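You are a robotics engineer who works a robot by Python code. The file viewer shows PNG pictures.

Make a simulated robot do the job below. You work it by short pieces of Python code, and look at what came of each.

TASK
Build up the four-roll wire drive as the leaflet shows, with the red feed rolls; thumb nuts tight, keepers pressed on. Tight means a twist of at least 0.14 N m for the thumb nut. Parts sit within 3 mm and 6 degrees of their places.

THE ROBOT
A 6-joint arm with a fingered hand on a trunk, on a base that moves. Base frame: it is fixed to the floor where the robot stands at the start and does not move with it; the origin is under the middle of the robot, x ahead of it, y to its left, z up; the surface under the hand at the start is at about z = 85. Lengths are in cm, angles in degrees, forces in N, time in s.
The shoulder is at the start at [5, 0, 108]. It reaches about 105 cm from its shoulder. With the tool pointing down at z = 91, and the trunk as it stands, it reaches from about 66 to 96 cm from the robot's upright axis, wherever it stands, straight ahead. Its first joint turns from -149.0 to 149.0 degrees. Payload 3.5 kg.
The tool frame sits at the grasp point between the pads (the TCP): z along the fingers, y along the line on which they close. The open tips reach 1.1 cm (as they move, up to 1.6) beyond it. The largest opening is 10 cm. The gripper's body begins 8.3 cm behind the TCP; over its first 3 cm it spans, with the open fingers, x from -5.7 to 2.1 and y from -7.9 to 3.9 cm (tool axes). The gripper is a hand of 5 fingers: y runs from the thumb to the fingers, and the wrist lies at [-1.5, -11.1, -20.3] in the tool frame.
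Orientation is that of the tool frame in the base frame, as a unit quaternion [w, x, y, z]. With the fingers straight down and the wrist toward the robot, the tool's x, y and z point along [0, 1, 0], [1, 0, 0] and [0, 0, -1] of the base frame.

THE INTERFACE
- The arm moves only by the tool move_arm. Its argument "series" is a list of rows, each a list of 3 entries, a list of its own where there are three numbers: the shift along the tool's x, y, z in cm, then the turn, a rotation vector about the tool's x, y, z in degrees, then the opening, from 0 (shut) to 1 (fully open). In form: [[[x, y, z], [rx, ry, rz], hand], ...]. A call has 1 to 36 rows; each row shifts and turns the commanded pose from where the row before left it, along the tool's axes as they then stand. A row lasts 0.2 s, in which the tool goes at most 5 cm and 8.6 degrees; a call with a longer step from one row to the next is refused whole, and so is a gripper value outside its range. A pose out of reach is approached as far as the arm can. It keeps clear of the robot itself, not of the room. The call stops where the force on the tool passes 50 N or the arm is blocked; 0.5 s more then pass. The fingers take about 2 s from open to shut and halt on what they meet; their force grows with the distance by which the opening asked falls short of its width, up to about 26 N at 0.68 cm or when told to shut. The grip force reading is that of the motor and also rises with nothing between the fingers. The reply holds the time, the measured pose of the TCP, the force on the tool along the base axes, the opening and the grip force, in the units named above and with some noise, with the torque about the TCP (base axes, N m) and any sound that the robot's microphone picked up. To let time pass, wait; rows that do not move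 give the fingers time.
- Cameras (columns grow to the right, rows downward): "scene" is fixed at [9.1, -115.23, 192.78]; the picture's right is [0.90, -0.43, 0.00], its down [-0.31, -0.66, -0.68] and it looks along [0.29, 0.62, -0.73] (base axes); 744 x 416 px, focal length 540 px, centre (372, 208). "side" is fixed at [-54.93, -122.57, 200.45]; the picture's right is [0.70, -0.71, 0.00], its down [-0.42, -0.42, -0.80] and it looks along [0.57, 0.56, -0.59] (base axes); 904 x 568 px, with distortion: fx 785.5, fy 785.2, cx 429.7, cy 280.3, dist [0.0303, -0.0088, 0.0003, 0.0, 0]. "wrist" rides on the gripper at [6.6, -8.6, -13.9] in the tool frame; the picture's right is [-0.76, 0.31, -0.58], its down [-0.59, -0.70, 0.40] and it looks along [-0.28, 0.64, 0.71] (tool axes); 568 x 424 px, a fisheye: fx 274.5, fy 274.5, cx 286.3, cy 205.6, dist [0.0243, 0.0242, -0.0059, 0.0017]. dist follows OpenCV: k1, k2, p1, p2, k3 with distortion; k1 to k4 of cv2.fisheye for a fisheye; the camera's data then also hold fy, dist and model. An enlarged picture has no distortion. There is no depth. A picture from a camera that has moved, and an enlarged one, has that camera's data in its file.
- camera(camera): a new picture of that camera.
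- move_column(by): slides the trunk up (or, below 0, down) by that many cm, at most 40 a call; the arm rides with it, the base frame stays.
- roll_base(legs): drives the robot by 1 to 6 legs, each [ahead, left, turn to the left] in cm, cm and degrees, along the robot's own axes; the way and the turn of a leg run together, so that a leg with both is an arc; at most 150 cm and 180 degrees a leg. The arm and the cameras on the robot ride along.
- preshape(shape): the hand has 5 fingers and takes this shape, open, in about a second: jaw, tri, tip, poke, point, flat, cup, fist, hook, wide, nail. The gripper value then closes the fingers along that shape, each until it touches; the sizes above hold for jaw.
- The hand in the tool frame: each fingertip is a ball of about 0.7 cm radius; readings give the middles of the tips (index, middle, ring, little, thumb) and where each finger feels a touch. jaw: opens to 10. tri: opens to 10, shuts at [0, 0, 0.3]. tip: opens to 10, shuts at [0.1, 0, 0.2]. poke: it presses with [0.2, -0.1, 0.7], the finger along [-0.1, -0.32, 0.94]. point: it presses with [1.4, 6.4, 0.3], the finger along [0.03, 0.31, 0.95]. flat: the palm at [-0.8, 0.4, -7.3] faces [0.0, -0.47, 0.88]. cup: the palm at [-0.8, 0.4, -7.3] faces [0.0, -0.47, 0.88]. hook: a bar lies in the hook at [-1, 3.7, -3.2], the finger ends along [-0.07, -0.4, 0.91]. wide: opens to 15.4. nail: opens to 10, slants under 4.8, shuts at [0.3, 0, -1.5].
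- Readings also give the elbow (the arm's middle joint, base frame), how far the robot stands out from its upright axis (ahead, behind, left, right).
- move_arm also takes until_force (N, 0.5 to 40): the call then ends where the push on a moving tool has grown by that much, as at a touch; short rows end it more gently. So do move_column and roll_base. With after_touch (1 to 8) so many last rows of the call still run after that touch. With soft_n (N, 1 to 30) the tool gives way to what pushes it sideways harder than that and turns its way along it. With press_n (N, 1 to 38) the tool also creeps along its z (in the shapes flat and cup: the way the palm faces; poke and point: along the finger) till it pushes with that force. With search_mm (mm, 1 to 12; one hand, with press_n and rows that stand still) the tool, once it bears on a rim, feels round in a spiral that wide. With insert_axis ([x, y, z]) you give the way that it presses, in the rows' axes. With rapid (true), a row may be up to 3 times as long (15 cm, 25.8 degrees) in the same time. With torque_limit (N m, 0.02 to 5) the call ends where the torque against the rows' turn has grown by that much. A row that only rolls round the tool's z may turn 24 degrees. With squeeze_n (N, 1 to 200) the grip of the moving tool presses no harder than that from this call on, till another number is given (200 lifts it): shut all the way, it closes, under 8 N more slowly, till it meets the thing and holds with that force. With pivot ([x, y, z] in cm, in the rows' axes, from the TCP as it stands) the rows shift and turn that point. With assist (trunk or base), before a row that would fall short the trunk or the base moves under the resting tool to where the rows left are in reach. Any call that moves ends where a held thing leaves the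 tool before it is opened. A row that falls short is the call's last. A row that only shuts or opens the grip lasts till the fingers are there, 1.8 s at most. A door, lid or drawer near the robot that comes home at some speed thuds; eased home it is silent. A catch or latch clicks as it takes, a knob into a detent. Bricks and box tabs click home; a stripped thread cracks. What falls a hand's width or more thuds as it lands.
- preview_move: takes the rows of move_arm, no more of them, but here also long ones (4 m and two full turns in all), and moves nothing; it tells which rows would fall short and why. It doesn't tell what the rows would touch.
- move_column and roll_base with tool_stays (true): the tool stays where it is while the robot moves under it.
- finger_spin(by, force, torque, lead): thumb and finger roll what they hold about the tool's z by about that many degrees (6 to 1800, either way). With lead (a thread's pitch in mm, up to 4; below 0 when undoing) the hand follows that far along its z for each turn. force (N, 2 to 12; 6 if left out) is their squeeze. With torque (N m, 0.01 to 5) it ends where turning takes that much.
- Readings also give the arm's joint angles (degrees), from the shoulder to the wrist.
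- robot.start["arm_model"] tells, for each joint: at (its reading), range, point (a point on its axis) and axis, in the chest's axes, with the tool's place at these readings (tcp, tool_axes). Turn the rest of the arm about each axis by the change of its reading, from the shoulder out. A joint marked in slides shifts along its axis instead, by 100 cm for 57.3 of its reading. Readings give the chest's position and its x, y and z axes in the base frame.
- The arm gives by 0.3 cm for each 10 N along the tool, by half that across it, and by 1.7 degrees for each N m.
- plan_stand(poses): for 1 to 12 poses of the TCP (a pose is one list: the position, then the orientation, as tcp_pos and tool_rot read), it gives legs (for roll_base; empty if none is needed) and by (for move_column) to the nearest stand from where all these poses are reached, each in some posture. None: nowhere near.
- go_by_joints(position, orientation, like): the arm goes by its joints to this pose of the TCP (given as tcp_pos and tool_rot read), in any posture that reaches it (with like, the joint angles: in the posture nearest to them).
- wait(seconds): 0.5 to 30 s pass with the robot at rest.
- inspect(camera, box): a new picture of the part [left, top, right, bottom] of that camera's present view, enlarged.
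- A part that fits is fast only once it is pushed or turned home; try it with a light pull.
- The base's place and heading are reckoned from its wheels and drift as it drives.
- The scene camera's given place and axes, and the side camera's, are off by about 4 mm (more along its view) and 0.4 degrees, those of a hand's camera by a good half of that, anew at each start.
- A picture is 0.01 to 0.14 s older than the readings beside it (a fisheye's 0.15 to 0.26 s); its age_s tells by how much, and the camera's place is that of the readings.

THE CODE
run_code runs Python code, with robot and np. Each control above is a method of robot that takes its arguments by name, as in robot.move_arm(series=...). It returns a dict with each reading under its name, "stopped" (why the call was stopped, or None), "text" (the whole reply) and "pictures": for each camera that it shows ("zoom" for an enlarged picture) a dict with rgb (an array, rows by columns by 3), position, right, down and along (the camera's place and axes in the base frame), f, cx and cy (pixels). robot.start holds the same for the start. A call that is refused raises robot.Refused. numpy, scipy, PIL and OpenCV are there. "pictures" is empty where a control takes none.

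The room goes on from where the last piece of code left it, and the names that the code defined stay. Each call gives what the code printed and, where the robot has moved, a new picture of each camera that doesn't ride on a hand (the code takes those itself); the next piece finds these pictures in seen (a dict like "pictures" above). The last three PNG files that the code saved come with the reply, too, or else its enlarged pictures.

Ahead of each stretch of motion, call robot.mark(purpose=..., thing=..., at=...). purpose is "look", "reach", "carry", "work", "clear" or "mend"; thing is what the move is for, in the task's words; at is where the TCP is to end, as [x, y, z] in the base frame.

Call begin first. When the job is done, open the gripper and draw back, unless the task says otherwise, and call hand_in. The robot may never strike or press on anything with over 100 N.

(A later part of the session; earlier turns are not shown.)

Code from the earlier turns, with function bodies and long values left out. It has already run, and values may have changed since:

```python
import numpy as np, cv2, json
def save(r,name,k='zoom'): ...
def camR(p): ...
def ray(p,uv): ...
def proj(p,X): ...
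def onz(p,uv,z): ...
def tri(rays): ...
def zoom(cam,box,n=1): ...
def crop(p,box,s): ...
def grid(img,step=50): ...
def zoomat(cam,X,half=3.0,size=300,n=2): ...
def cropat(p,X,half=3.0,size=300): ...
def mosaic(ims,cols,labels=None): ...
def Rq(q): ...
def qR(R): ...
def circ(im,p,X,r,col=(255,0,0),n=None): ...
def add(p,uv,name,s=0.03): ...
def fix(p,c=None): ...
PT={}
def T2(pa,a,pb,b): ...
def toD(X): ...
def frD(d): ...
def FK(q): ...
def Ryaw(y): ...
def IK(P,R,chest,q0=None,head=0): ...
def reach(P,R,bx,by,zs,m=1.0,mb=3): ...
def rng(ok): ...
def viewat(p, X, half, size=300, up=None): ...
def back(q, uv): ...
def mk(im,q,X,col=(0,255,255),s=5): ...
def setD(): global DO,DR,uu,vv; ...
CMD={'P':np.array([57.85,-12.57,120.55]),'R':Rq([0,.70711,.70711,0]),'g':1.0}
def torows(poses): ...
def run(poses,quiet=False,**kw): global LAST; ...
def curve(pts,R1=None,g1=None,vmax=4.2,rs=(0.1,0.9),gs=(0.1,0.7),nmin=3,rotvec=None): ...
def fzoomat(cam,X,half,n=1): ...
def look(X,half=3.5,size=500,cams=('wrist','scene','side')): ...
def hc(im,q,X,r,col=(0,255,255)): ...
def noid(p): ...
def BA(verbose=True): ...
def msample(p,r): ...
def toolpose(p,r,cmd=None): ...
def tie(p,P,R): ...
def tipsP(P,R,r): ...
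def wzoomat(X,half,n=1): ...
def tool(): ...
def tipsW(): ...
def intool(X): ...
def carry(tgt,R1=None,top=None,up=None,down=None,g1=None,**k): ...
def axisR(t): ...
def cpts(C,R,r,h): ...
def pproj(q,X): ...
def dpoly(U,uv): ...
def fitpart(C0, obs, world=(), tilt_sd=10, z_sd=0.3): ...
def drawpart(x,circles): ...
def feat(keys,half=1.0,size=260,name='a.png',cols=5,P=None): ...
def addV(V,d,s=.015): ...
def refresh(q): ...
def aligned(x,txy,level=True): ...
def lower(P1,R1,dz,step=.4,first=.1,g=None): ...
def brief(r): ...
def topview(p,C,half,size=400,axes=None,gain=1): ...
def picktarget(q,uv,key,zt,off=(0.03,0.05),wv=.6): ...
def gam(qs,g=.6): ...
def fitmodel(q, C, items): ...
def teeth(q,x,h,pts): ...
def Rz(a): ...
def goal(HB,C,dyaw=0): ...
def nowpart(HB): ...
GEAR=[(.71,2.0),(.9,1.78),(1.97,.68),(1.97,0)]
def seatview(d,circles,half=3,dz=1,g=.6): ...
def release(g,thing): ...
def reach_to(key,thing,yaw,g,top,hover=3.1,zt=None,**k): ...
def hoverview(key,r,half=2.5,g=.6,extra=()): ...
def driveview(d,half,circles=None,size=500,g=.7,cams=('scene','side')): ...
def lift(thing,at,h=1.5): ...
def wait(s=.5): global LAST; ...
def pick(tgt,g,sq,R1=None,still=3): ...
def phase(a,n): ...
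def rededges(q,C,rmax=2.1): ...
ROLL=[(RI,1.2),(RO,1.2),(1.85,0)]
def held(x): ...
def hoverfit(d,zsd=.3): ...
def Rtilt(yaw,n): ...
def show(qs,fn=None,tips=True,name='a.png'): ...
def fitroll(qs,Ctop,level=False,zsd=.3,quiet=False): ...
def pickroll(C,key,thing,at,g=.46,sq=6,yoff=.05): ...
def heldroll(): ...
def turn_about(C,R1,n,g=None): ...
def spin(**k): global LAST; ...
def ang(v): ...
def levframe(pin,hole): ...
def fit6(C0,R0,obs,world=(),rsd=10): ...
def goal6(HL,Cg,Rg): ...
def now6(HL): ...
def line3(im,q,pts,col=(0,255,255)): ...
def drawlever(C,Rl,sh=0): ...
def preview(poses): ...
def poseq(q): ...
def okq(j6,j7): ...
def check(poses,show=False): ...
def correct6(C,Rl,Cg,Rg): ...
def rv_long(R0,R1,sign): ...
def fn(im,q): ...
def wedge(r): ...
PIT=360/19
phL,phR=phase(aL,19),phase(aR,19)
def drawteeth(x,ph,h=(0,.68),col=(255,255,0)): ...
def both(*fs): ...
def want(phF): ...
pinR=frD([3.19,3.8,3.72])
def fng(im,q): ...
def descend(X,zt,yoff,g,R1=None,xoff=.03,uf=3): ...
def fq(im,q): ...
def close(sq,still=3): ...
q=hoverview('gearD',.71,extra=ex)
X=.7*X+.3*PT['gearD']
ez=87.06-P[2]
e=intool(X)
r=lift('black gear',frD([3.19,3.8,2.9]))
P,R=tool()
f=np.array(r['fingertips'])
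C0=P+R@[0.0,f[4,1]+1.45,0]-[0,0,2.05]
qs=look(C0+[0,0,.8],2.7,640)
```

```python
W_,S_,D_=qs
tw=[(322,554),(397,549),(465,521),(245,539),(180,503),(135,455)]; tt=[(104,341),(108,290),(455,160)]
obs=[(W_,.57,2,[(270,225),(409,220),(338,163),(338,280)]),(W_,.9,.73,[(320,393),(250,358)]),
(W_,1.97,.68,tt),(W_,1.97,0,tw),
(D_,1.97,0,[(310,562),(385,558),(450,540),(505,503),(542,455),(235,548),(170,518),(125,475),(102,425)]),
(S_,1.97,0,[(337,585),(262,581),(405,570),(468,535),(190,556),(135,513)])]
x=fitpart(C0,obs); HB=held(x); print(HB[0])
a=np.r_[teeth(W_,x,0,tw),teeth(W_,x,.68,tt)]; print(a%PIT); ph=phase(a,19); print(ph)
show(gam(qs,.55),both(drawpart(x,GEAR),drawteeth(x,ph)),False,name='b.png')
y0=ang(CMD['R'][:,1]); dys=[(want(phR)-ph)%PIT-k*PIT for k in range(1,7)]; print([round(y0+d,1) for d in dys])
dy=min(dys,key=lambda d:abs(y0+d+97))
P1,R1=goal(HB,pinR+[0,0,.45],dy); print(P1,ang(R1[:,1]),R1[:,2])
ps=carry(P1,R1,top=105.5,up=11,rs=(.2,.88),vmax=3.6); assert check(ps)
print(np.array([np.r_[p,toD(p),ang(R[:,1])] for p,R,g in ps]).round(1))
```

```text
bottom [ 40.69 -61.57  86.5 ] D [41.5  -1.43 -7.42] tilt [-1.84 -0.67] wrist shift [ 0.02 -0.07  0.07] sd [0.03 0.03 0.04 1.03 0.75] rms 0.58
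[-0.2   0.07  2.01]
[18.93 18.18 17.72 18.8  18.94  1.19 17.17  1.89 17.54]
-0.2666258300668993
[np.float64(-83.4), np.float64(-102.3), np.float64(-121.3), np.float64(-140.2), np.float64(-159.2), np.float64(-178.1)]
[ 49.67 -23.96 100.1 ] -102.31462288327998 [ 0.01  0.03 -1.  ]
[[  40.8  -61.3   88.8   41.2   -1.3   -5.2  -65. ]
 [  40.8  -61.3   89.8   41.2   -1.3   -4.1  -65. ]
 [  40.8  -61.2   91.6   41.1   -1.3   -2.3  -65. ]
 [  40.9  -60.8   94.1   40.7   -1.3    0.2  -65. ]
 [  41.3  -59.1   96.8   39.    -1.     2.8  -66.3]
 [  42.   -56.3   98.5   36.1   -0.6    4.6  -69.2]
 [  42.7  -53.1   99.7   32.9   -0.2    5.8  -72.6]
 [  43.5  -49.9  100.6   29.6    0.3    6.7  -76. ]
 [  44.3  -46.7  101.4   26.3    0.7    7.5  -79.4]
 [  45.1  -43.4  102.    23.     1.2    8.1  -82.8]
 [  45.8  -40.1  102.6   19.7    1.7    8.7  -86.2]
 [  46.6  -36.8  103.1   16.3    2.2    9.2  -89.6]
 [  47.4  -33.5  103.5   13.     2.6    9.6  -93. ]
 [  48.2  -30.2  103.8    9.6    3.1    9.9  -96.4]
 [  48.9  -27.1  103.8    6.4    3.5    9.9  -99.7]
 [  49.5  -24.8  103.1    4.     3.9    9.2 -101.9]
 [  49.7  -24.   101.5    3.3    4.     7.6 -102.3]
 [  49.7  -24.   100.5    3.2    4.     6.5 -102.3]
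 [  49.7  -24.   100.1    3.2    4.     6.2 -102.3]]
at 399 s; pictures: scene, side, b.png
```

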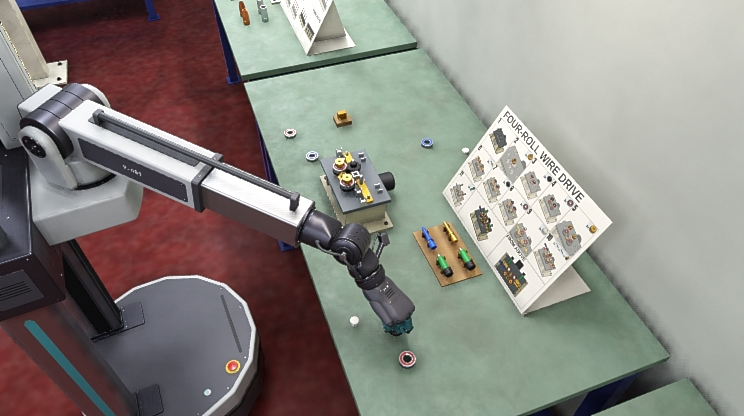

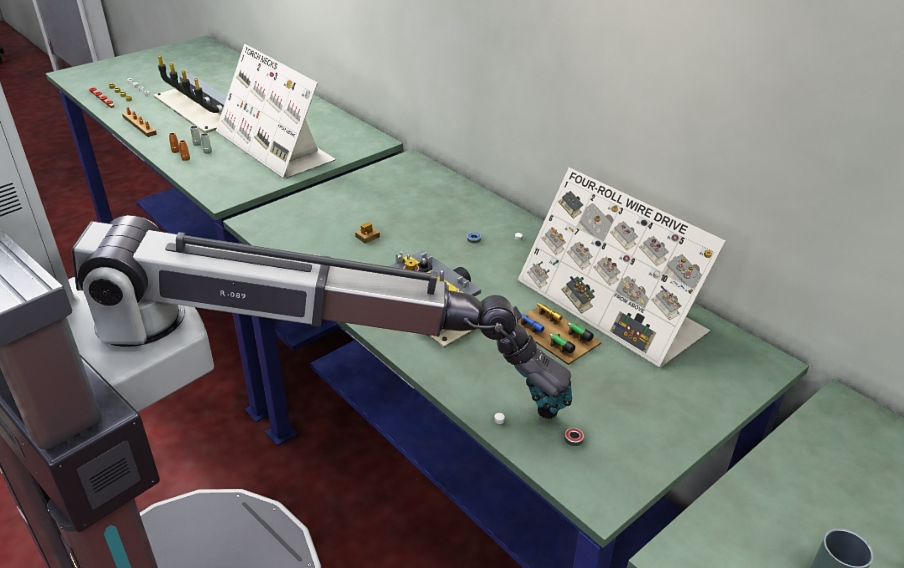

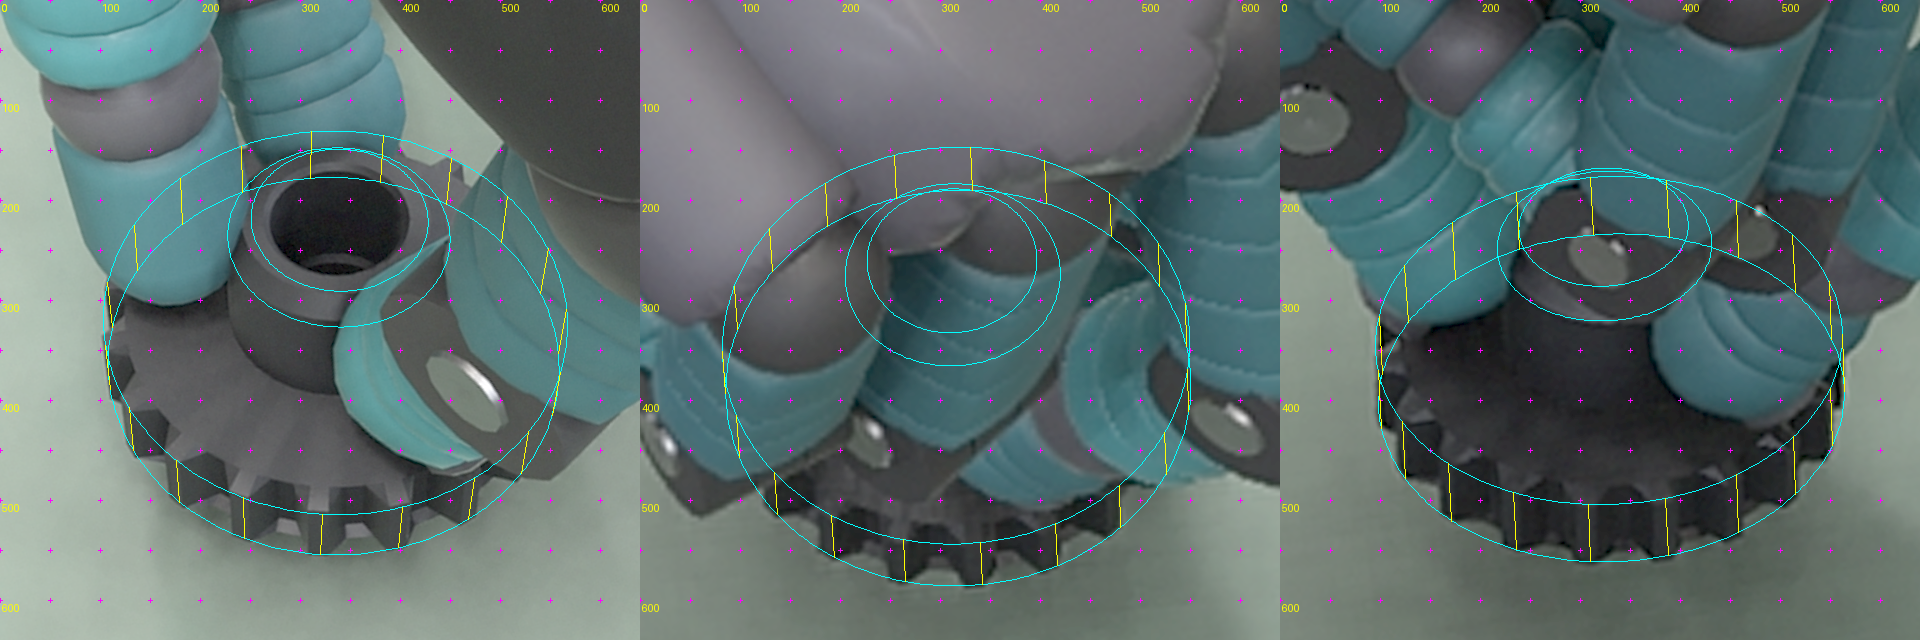

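```python
robot.mark(purpose='carry',thing='black gear',at=[float(v) for v in (P1-[0,0,3.3]).round(1)])
r=run(ps); print(r['fingertips'],r.get('touch'))
x=nowpart(HB); phn=ph+dy; print(toD(x[:3]),x[3:5])
DCIRC=[((-3.19,3.78,3.72),.25),((3.19,3.8,.8),.48),((3.19,3.8,3.72),.25),((-3.2,0,4.42),.36),((3.2,0,4.42),.36)]
qs=look(x[:3]+[0,0,-.2],3.4,640); show(gam(qs,.55),both(drawpart(x,GEAR),drawteeth(x,phn)),False)
```

```text
t=403.8 tcp_pos=[49.65, -23.82, 100.17] force=[0.9, 0.0, 0.1] ft_torque=[-0.02, 0.0, 0.01] gripper_width=1.0 gripper_force=7.2 | err [-0.02  0.14  0.07] [-0.32 -0.04 -0.09] | tips [0.87, 1.0, 0.26] [0.0, -1.44, 0.2] | q [9.6, 90.4, 0.0, 8.0, -35.2, -91.7, 92.1] chestz 120.24 {'touch': [[0.58, 0.5, 0.28], [-0.64, 0.82, 0.43], None, None, [0.05, -0.77, 0.28]]}
[[0.87, 1.0, 0.26], [-0.89, 1.29, 0.39], [-2.29, -1.8, -5.48], [-3.22, -1.67, -6.25], [0.0, -1.44, 0.2]] [[0.58, 0.5, 0.28], [-0.64, 0.82, 0.43], None, None, [0.05, -0.77, 0.28]]
[3.15 3.81 4.22] [0.09 0.15]
at 404 s; pictures: scene, side, a.png
```

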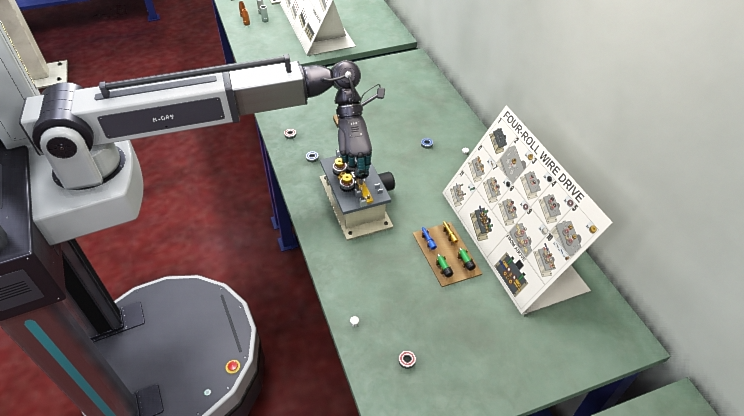

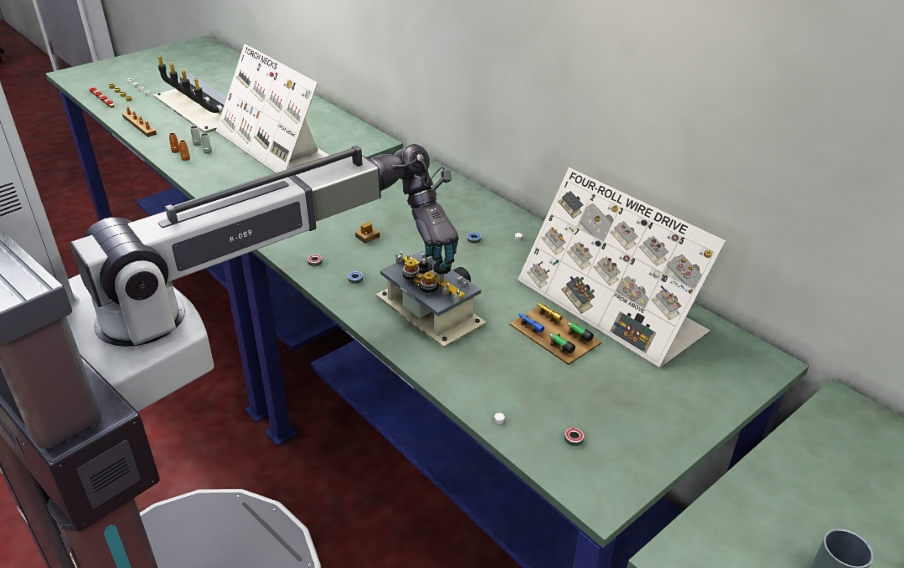

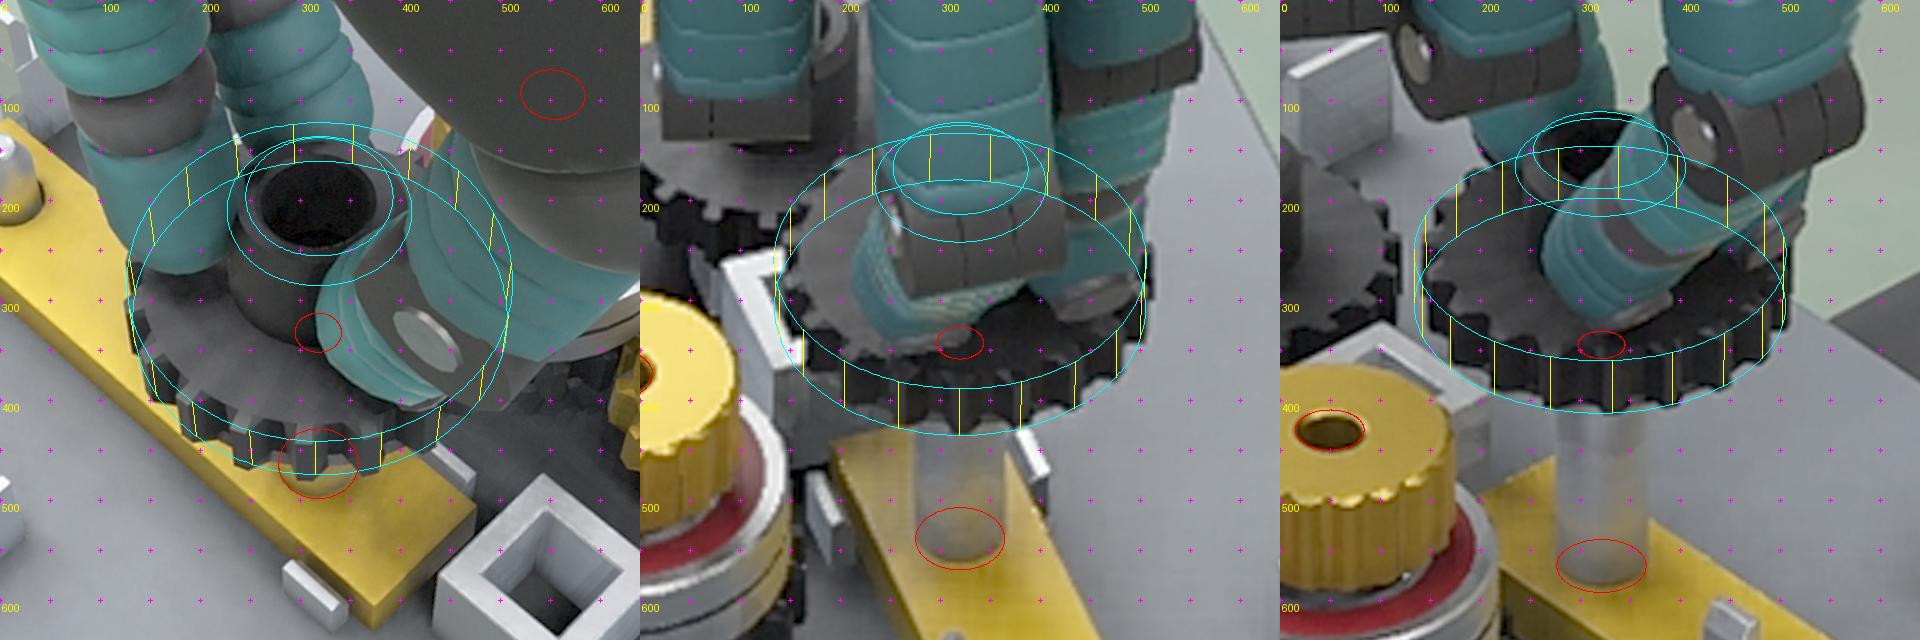

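```python
W_,S_,D_=qs
tw=[(305,480),(243,467),(192,438),(370,474)]; ts=[(326,432),(387,428),(440,408),(485,375),(268,422),(213,400)]; td=[(338,412),(398,404),(452,385),(490,355),(277,408),(220,392),(175,365)]
obs=[(W_,.57,2,[(259,203),(377,200),(317,155),(318,250)]),(W_,1.97,0,tw),(W_,1.97,.68,[(127,305)]),(S_,1.97,0,ts+[(514,290)]),(D_,1.97,0,td+[(513,290)])]
x=fitpart(x[:3],obs,tilt_sd=2,z_sd=.06); HB=held(x)
a=np.r_[teeth(W_,x,0,tw),teeth(S_,x,0,ts),teeth(D_,x,0,td)]; phn=phase(a,19); dph=(want(phR)-phn+PIT/2)%PIT-PIT/2; print(a%PIT,phn,dph)
P,R=tool(); dR=Rz(dph)@axisR(x[3:5]).T; Pn=np.r_[frD([3.19,3.81,0])[:2],x[2]]+dR@(P-x[:3]); P1=CMD['P']+(Pn-P); R1=dR@CMD['R']; print(P1-CMD['P'])
dz=toD(x[:3])[2]-.86
r=run(lower(P1,R1,dz,step=.36),until_force=3); print(r['fingertips'],r.get('touch'))
x=nowpart(HB); print(toD(x[:3]))
qs=look(frD([3.19,3.3,1.6]),3.6,640); show(gam(qs,.55),both(drawpart(np.r_[frD([3.19,3.8,.88]),np.zeros(5)],GEAR)),False)
```

```text
bottom [ 49.62 -23.87  98.1 ] D [3.12 3.94 4.18] tilt [ 0.16 -0.21] wrist shift [0.08 0.   0.  ] sd [0.03 0.04 0.04 0.95 0.69] rms 0.62
[16.57 16.85 17.62 16.7  17.89 17.84 17.47 18.86 18.08 16.84 18.83 18.6  18.81  0.44  0.16 18.75 17.89] -0.9389209853273119 1.2494604546633337
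[-0.13 -0.05 -0.  ]
t=406.8 tcp_pos=[49.53, -24.03, 96.84] force=[2.2, 2.9, 0.5] ft_torque=[0.04, -0.01, -0.01] gripper_width=1.19 gripper_force=6.8 | err [-0.01 -0.02  0.06] [-0.48 -0.01 -0.07] | tips [0.82, 1.01, 0.27] [0.0, -1.44, 0.2] | q [9.6, 87.3, 0.0, 7.9, -35.7, -88.6, 93.0] chestz 120.23 {'stopped': "stopped in row 11: the force on the tool changed by as much as was asked; the commanded pose now lies on the row's line, as far along as the tool got", 'touch': [[0.62, 0.63, 0.32], [-0.61, 0.69, 0.33], None, None, [-0.1, -0.92, 0.36]]}
[[0.82, 1.01, 0.27], [-0.93, 1.15, 0.25], [-2.29, -1.8, -5.48], [-3.22, -1.67, -6.25], [0.0, -1.44, 0.2]] [[0.62, 0.63, 0.32], [-0.61, 0.69, 0.33], None, None, [-0.1, -0.92, 0.36]]
[3.25 3.7  0.87]
at 407 s; pictures: scene, side, a.png
```

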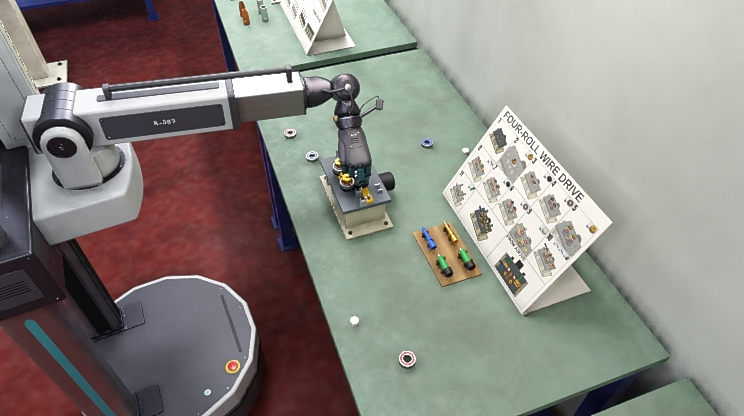

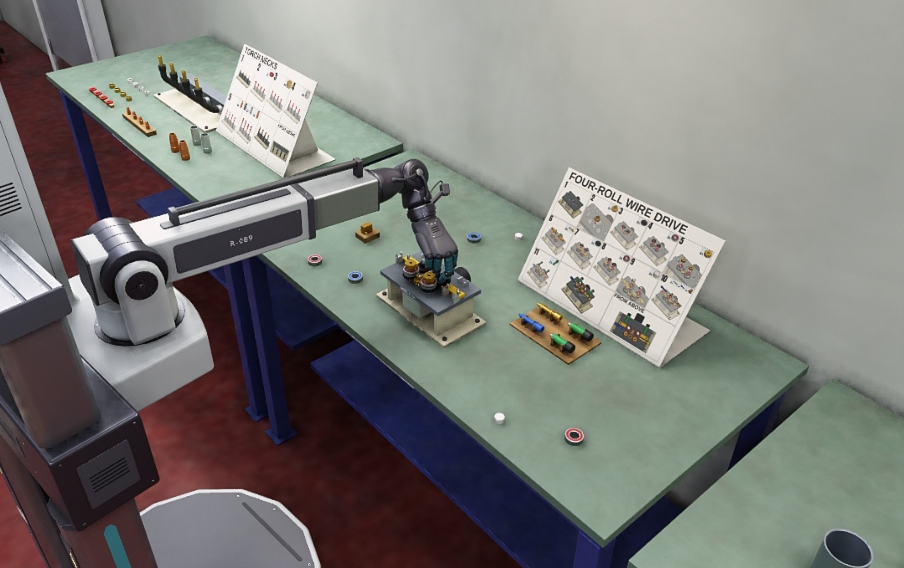

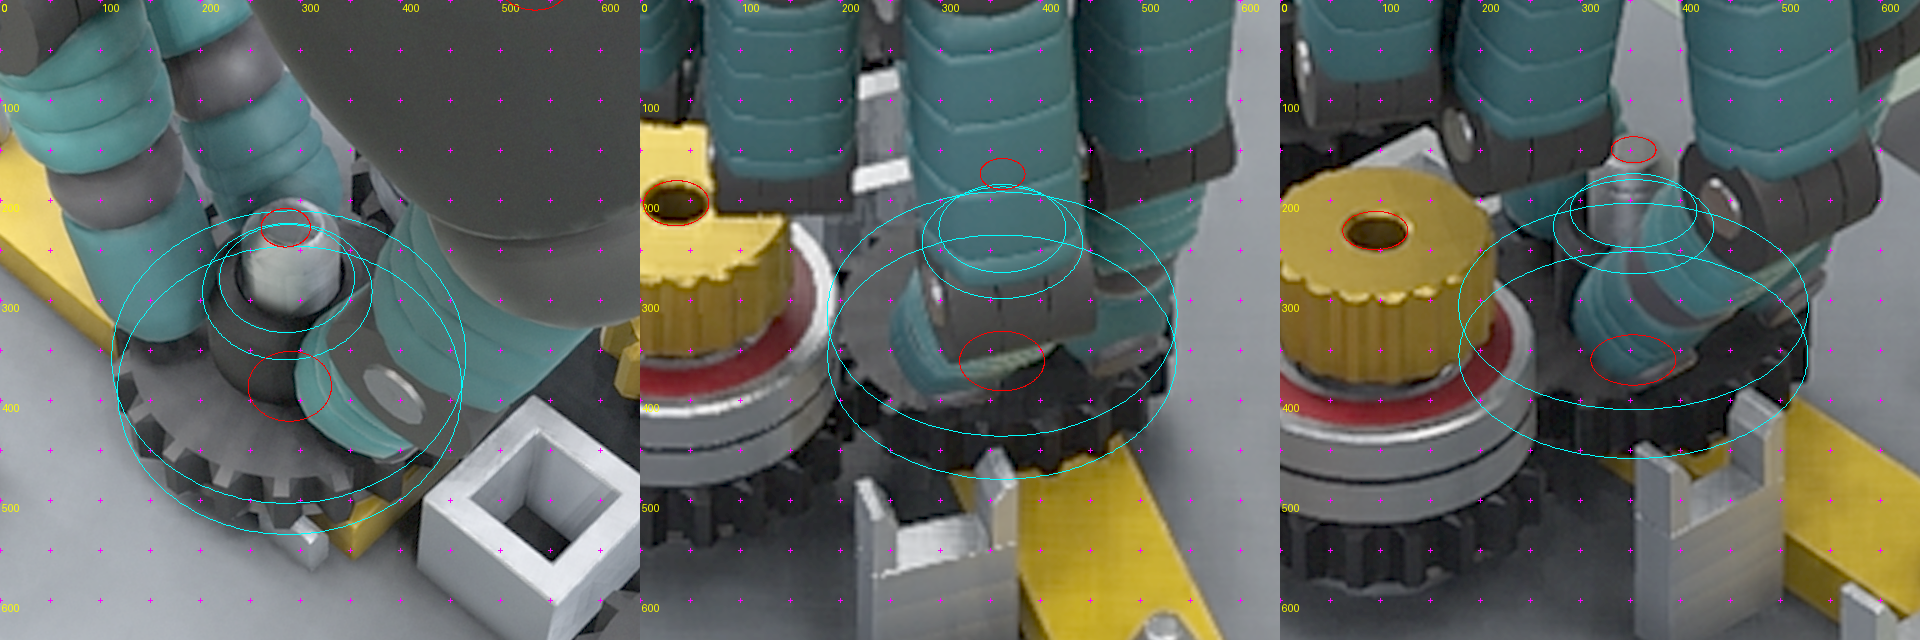

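```python
r=release(.27,'black gear'); print(r['fingertips'],r.get('touch'))
qs=look(frD([3.19,3.3,1.6]),3.6,640); show(gam(qs,.55),both(drawpart(np.r_[frD([3.19,3.8,.88]),np.zeros(5)],GEAR)),False)
print(PT['rollD'],PT['rollA'])
```

```text
t=408.5 tcp_pos=[49.42, -24.06, 96.79] force=[0.2, -0.1, -0.4] ft_torque=[0.01, 0.03, -0.05] gripper_width=2.89 gripper_force=0.1 | err [-0.11 -0.03 -0.05] [-0.48 -0.01 -0.18] | tips [0.89, 1.95, 0.29] [-0.07, -2.18, 0.3] | q [9.6, 87.3, 0.0, 7.9, -35.7, -88.5, 93.0] chestz 120.24 {'mean force': [0.17, 0.63, 0.61]}
[[0.89, 1.95, 0.29], [-0.92, 1.95, 0.42], [-2.34, -1.66, -4.12], [-3.28, -1.61, -4.9], [-0.07, -2.18, 0.3]] None
[ 39.66 -68.91  86.17] [42.42 14.18 86.17]
at 409 s; pictures: scene, side, a.png
```

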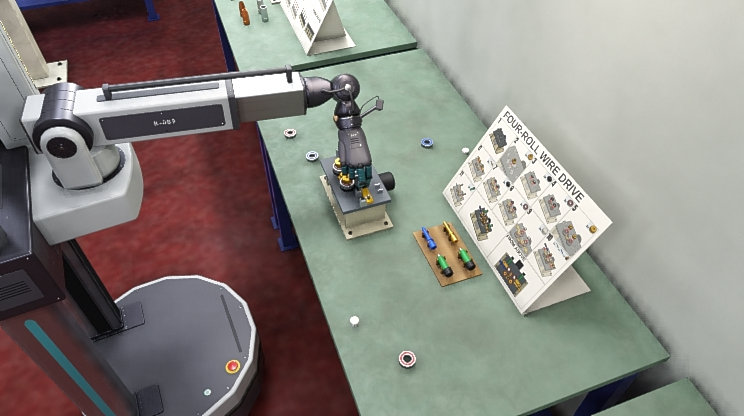

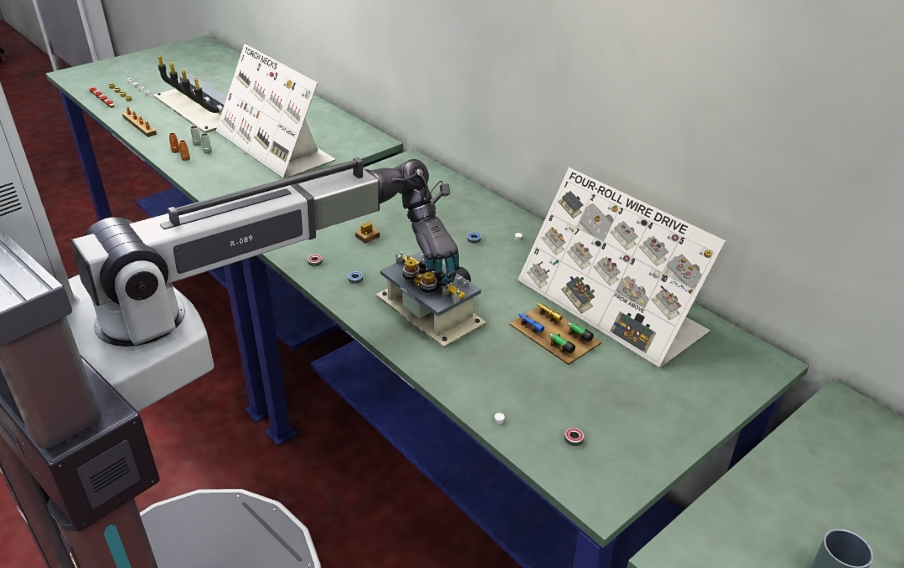

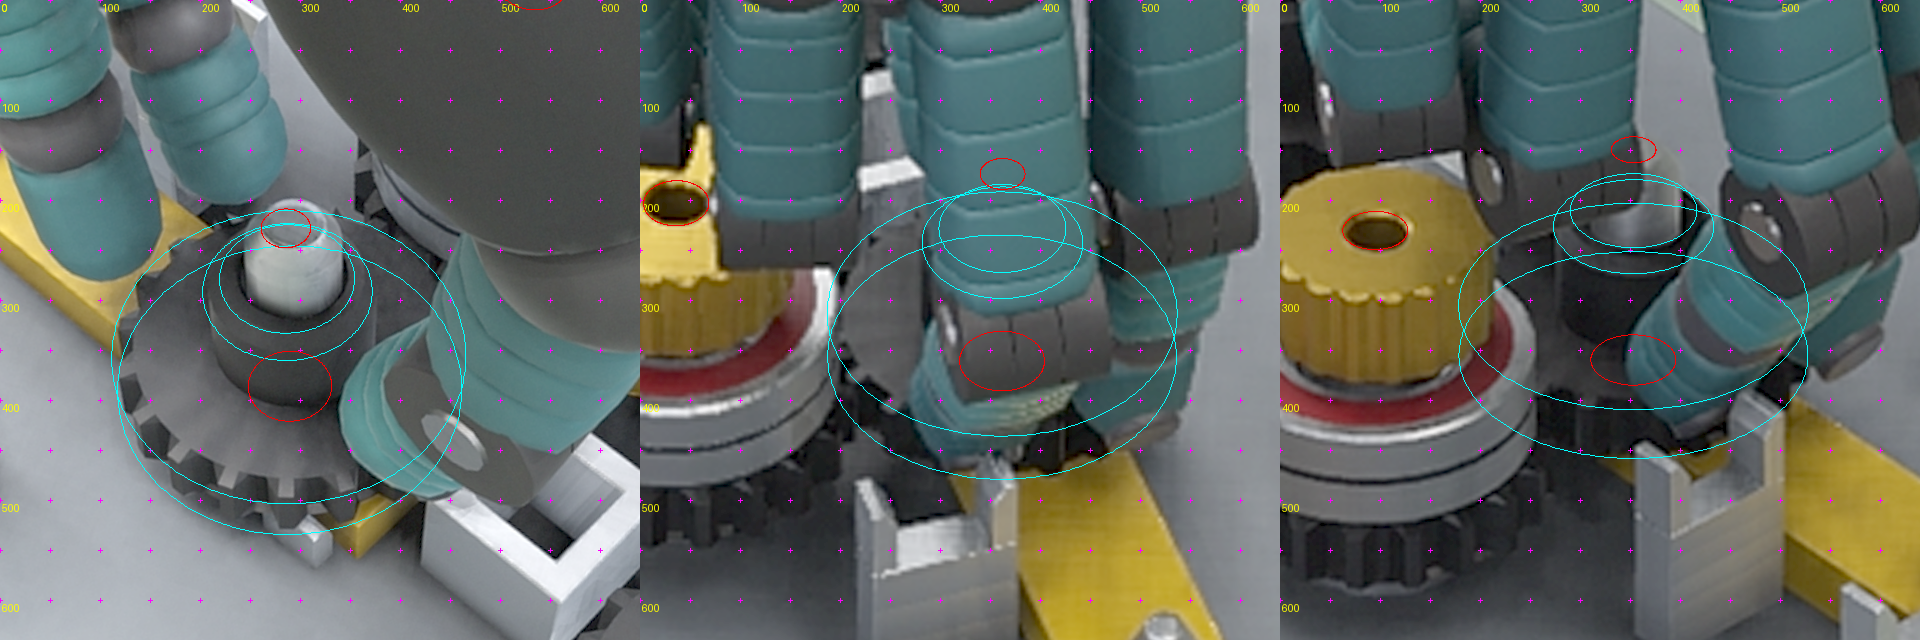

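```python
tgt=np.r_[PT['rollD'][:2],PT['rollD'][2]+3.1]
ps=carry(tgt,Ryaw(-70),top=106,g1=.47,rs=(.25,.85),gs=(.3,.6),down=11)
assert check(ps)
assert all(np.linalg.norm((p-CMD['P'])[:2])<.45 for p,R,g in ps if p[2]<99.8 and p[1]>-38)
robot.mark(purpose='reach',thing='red feed roll',at=[float(v) for v in np.r_[tgt[:2],86.1].round(1)])
r=run(ps)
qs=look(PT['rollD'],3,500); C=fitroll(qs[:1],PT['rollD'],level=True); print(C-PT['rollD'])
ex=driveview([1,2.5,2],5,[((3.19,3.8,3.72),.25),((-3.19,3.78,3.72),.25),((3.19,3.8,2.88),.71),((3.19,3.8,1.56),1.97)],500,g=.55)
im=grid(qs[0]['rgb']); hc(im,qs[0],C,1.16); hc(im,qs[0],C,1.62); mosaic([im]+ex,3).save('a.png')
```

```text
t=413.5 tcp_pos=[39.62, -69.01, 89.61] force=[0.3, 0.2, -0.9] ft_torque=[0.02, -0.01, -0.05] gripper_width=4.71 gripper_force=0.0 | err [-0.04 -0.1   0.34] [ 0.02 -0.11 -0.3 ] | tips [0.89, 3.03, 0.32] [0.04, -3.15, 0.25] | q [51.0, 81.6, 0.0, 14.1, -15.7, -47.1, 26.4] chestz 120.41 {}
wrist 192 [ 39.71 -68.85  86.17]
[0.05 0.06 0.  ]
at 413 s; pictures: scene, side, a.png
```

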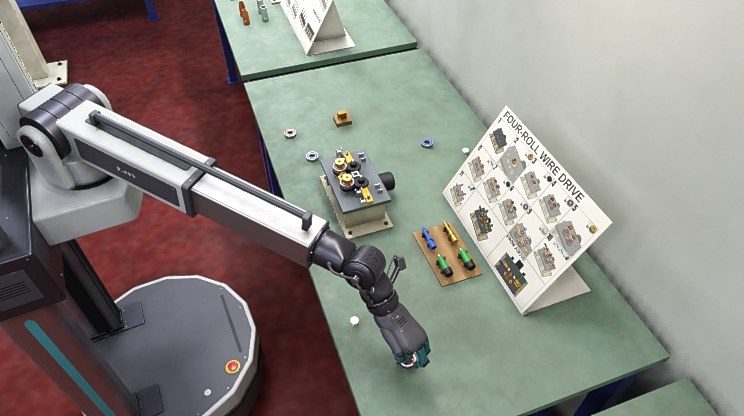

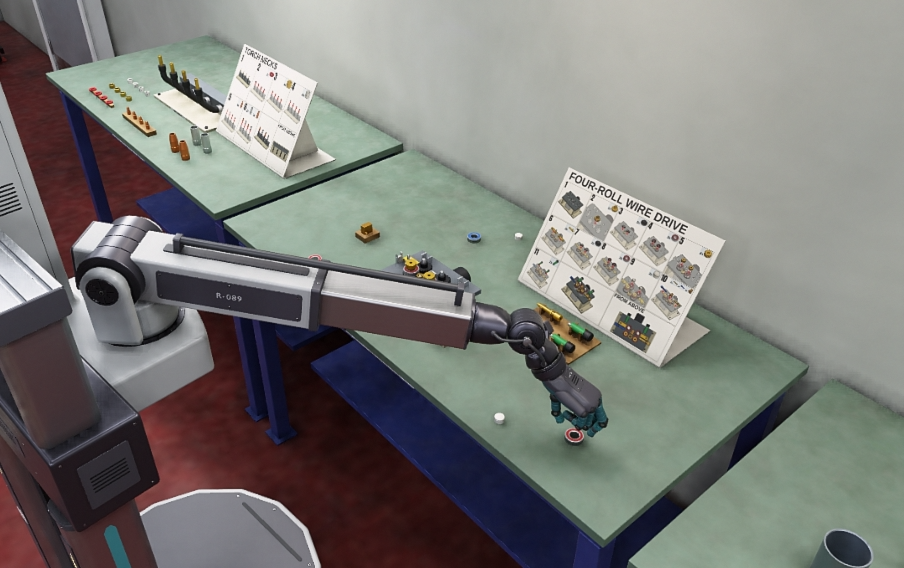

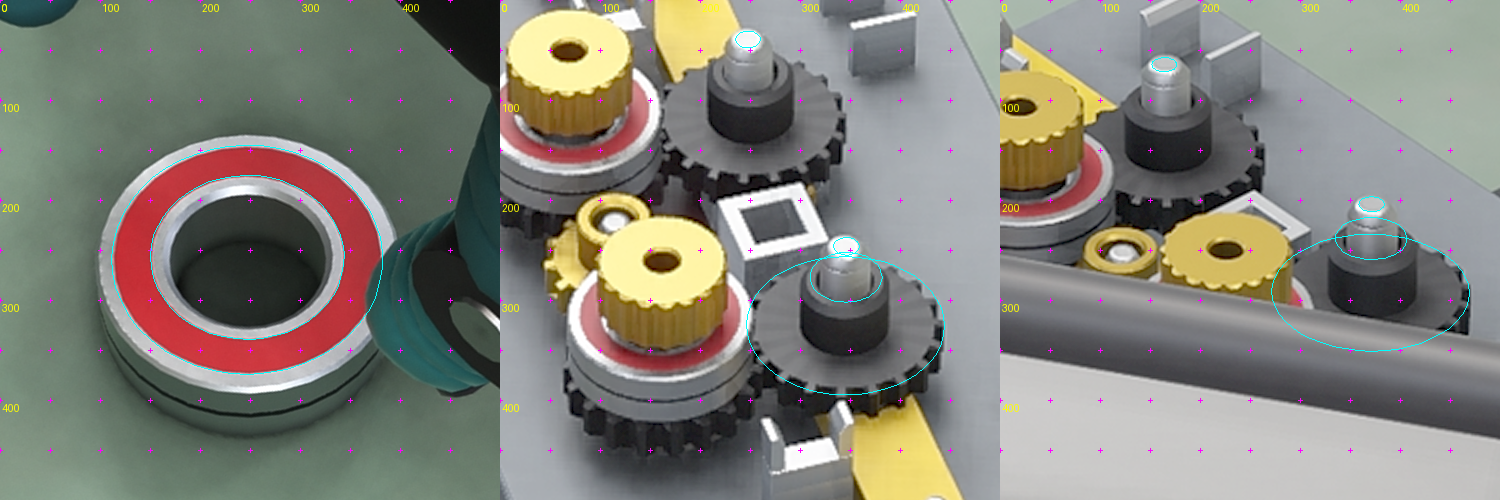

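```python
def pickroll(C,key,thing,at,g=.47,sq=6,yoff=.05):
    P,R=tool(); X=.85*C+.15*PT[key]
    tgt=np.r_[X[:2],86.14]-CMD['R']@[0,yoff,0]+(CMD['P']-P)*[.6,.6,.7]
    ps=curve([np.r_[tgt[:2],88.3],np.r_[tgt[:2],87.2],tgt],g1=g,vmax=.9,gs=(0,.4))
    r=run(ps,until_force=3)
    assert r['tcp_pos'][2]<86.5, 'early touch'
    if r['stopped']: CMD['P']=np.r_[tgt[:2],CMD['P'][2]]
    P=CMD['P'].copy(); R=CMD['R']
    r=run([(P,R,g)]+[(P,R,0)]*7,press_n=2,squeeze_n=sq); CMD['P']=np.r_[P[:2],CMD['P'][2]]; print(r['fingertips'])
    t=r.get('touch'); assert t and t[0] and t[4] and t[1] and r['gripper_force']>sq-1.2, 'contacts'
    r=lift(thing,at); print(r['fingertips'])
    return r
r=pickroll(C,'rollD','red feed roll',frD([3.19,3.8,2.75]))
HB=heldroll()
```

```text
t=415.3 tcp_pos=[39.66, -68.86, 86.45] force=[0.7, -0.4, 0.5] ft_torque=[0.02, 0.01, 0.01] gripper_width=4.71 gripper_force=0.1 | err [-0.04 -0.08  0.4 ] [ 0.02 -0.11 -0.3 ] | tips [0.89, 3.03, 0.32] [0.04, -3.15, 0.25] | q [50.9, 79.2, 0.0, 14.4, -16.4, -44.8, 27.5] chestz 120.41 {}
t=418.2 tcp_pos=[39.66, -68.74, 86.16] force=[-0.4, 0.8, 2.0] ft_torque=[0.07, 0.03, 0.03] gripper_width=3.31 gripper_force=5.8 | err [-0.04  0.04  0.11] [ 0.02 -0.11 -0.3 ] | tips [0.94, 2.0, 0.3] [0.03, -2.35, 0.24] | q [50.9, 79.1, 0.0, 14.4, -16.3, -44.8, 27.5] chestz 120.41 {'mean force': [-0.12, 0.24, 1.37], 'touch': [[0.51, 1.6, 0.27], [-0.57, 1.71, 0.33], None, None, [0.11, -2.15, 0.63]]}
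[[0.94, 2.0, 0.3], [-0.85, 2.14, 0.3], [-2.28, -1.94, -5.26], [-3.19, -1.68, -6.15], [0.03, -2.35, 0.24]]
t=419.4 tcp_pos=[39.6, -68.8, 87.77] force=[-0.2, -0.2, 0.1] ft_torque=[0.02, 0.02, -0.04] gripper_width=3.3 gripper_force=5.9 | err [-0.1  -0.02  0.11] [ 0.02 -0.11 -0.3 ] | tips [0.91, 2.08, 0.36] [0.03, -2.35, 0.24] | q [50.9, 80.3, 0.0, 14.2, -16.1, -45.8, 27.1] chestz 120.4 {'touch': [[0.71, 1.56, 0.29], [-0.64, 1.75, 0.32], None, None, [-0.03, -1.82, 0.25]]}
[[0.91, 2.08, 0.36], [-0.85, 2.14, 0.3], [-2.31, -1.99, -5.43], [-3.22, -1.69, -6.18], [0.03, -2.35, 0.24]]
wrist 220 [ 39.57 -68.8   87.68]
scene 21 [ 39.57 -68.6   87.68]
side 75 [ 39.61 -68.7   87.68]
bottom [ 39.52 -68.81  86.77] D [48.81 -1.92 -7.15] tilt [-0.81 -3.98] wrist shift [-0.13 -0.02  0.24] sd [0.03 0.03 0.03 0.53 0.71] rms 0.72
[0.01 0.   1.23] [-0.07 -0.03 -1.  ]
at 419 s; pictures: scene, side, a.png
```

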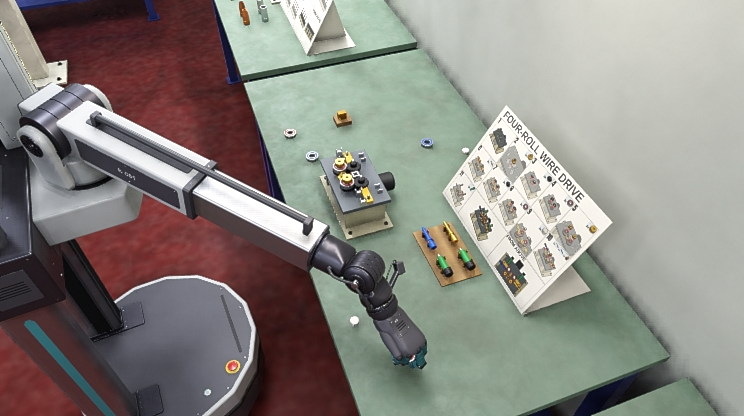

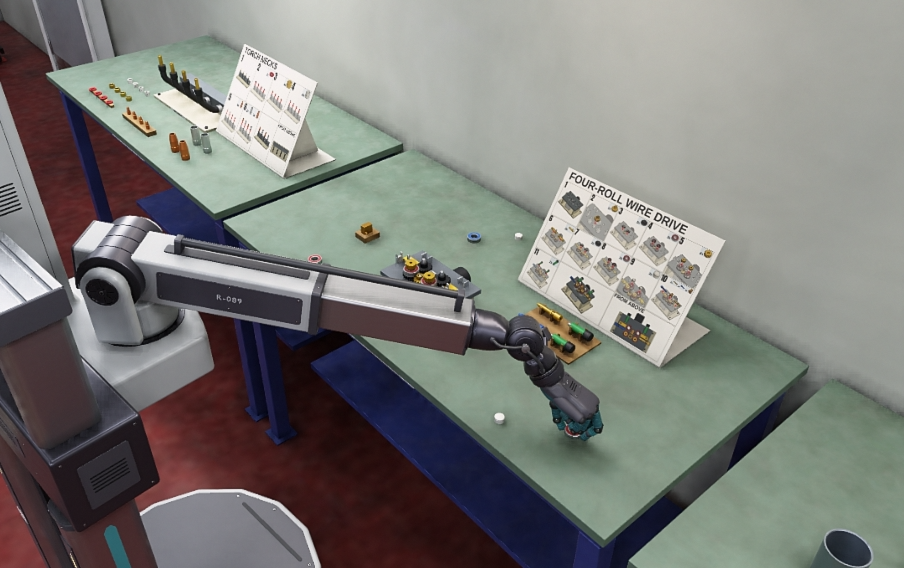

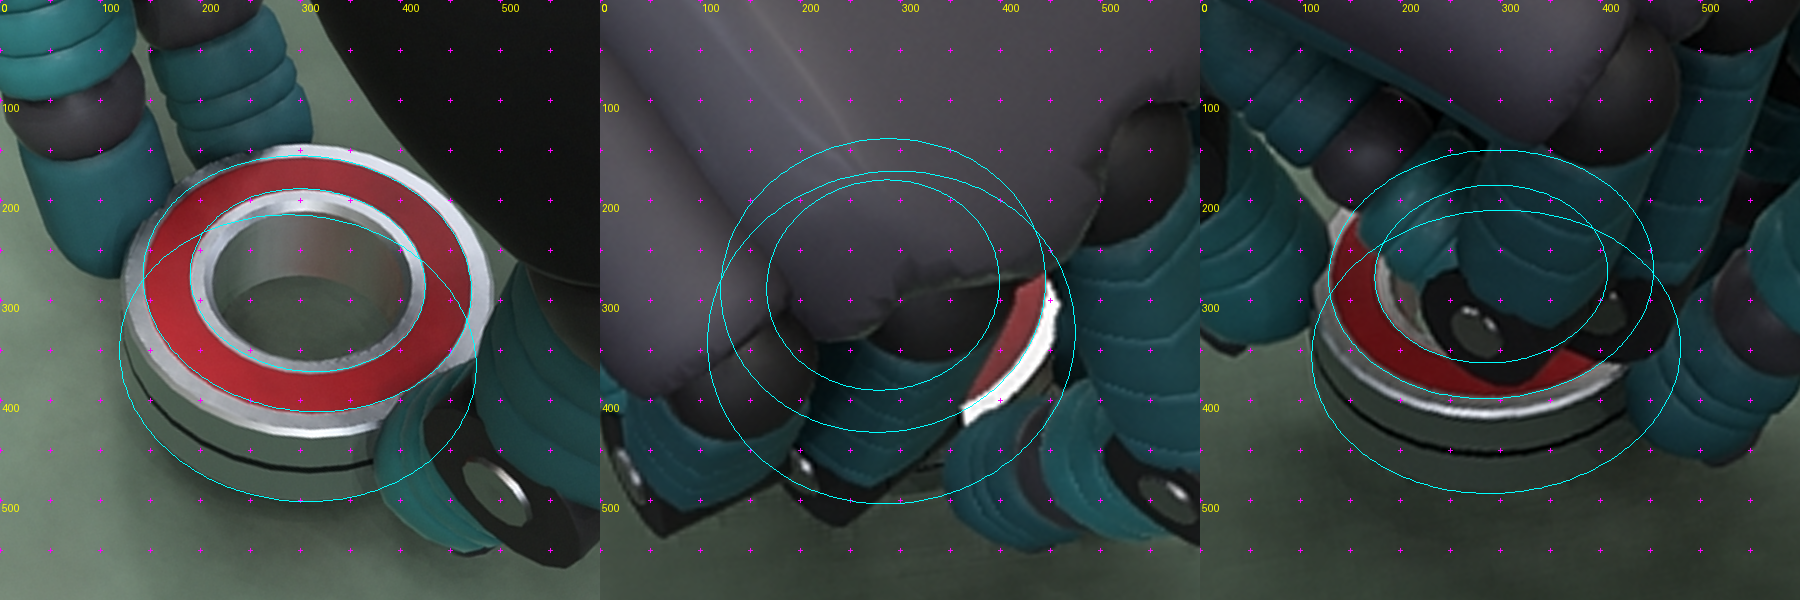

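```python
P1,R1=goal(HB,pinR+[0,0,.25],-12); print(P1,ang(R1[:,1]),R1[:,2])
ps=carry(P1,R1,top=105.5,up=12,rs=(.2,.88),vmax=3.8); assert check(ps)
A=np.array([np.r_[toD(p),ang(R[:,1])] for p,R,g in ps]); print(A[-8:].round(1))
robot.mark(purpose='carry',thing='red feed roll',at=[float(v) for v in (P1-[0,0,2.35]).round(1)])
r=run(ps); print(r['fingertips'],r.get('touch'))
DCIRC=[((3.19,3.8,3.72),.25),((3.19,3.8,2.88),.71),((3.19,3.8,1.62),.9),((3.2,0,4.42),.36)]
x0=nowpart(HB); qs=look(x0[:3]-[0,0,.1],3.2,600); print(toD(x0[:3]))
show(gam(qs,.7),drawpart(x0,ROLL),False)
```

```text
[ 49.56 -23.94  99.11] -82.06249980198842 [-0.08  0.02 -1.  ]
[[ 15.9   2.3   9.5 -78.7]
 [ 12.3   2.8   9.8 -79.7]
 [  8.7   3.2   9.8 -80.7]
 [  5.7   3.6   9.5 -81.6]
 [  3.7   3.8   8.2 -82. ]
 [  3.2   3.9   6.6 -82.1]
 [  3.2   3.9   5.5 -82.1]
 [  3.2   3.9   5.2 -82.1]]
t=424.6 tcp_pos=[49.38, -23.83, 99.02] force=[0.6, 0.5, -0.1] ft_torque=[0.04, -0.02, 0.0] gripper_width=3.04 gripper_force=6.5 | err [-0.18  0.11 -0.09] [-0.39 -0.27 -0.18] | tips [0.86, 2.08, 0.38] [0.03, -2.35, 0.24] | q [10.0, 89.2, 0.0, 6.7, -35.3, -82.2, 73.6] chestz 120.35 {'touch': [[0.58, 1.61, 0.38], [-0.61, 1.66, 0.34], None, None, [0.01, -1.74, 0.21]]}
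[[0.86, 2.08, 0.38], [-0.84, 2.15, 0.33], [-2.26, -1.91, -5.47], [-3.21, -1.68, -6.35], [0.03, -2.35, 0.24]] [[0.58, 1.61, 0.38], [-0.61, 1.66, 0.34], None, None, [0.01, -1.74, 0.21]]
[3.2  3.73 3.82]
at 425 s; pictures: scene, side, a.png
```

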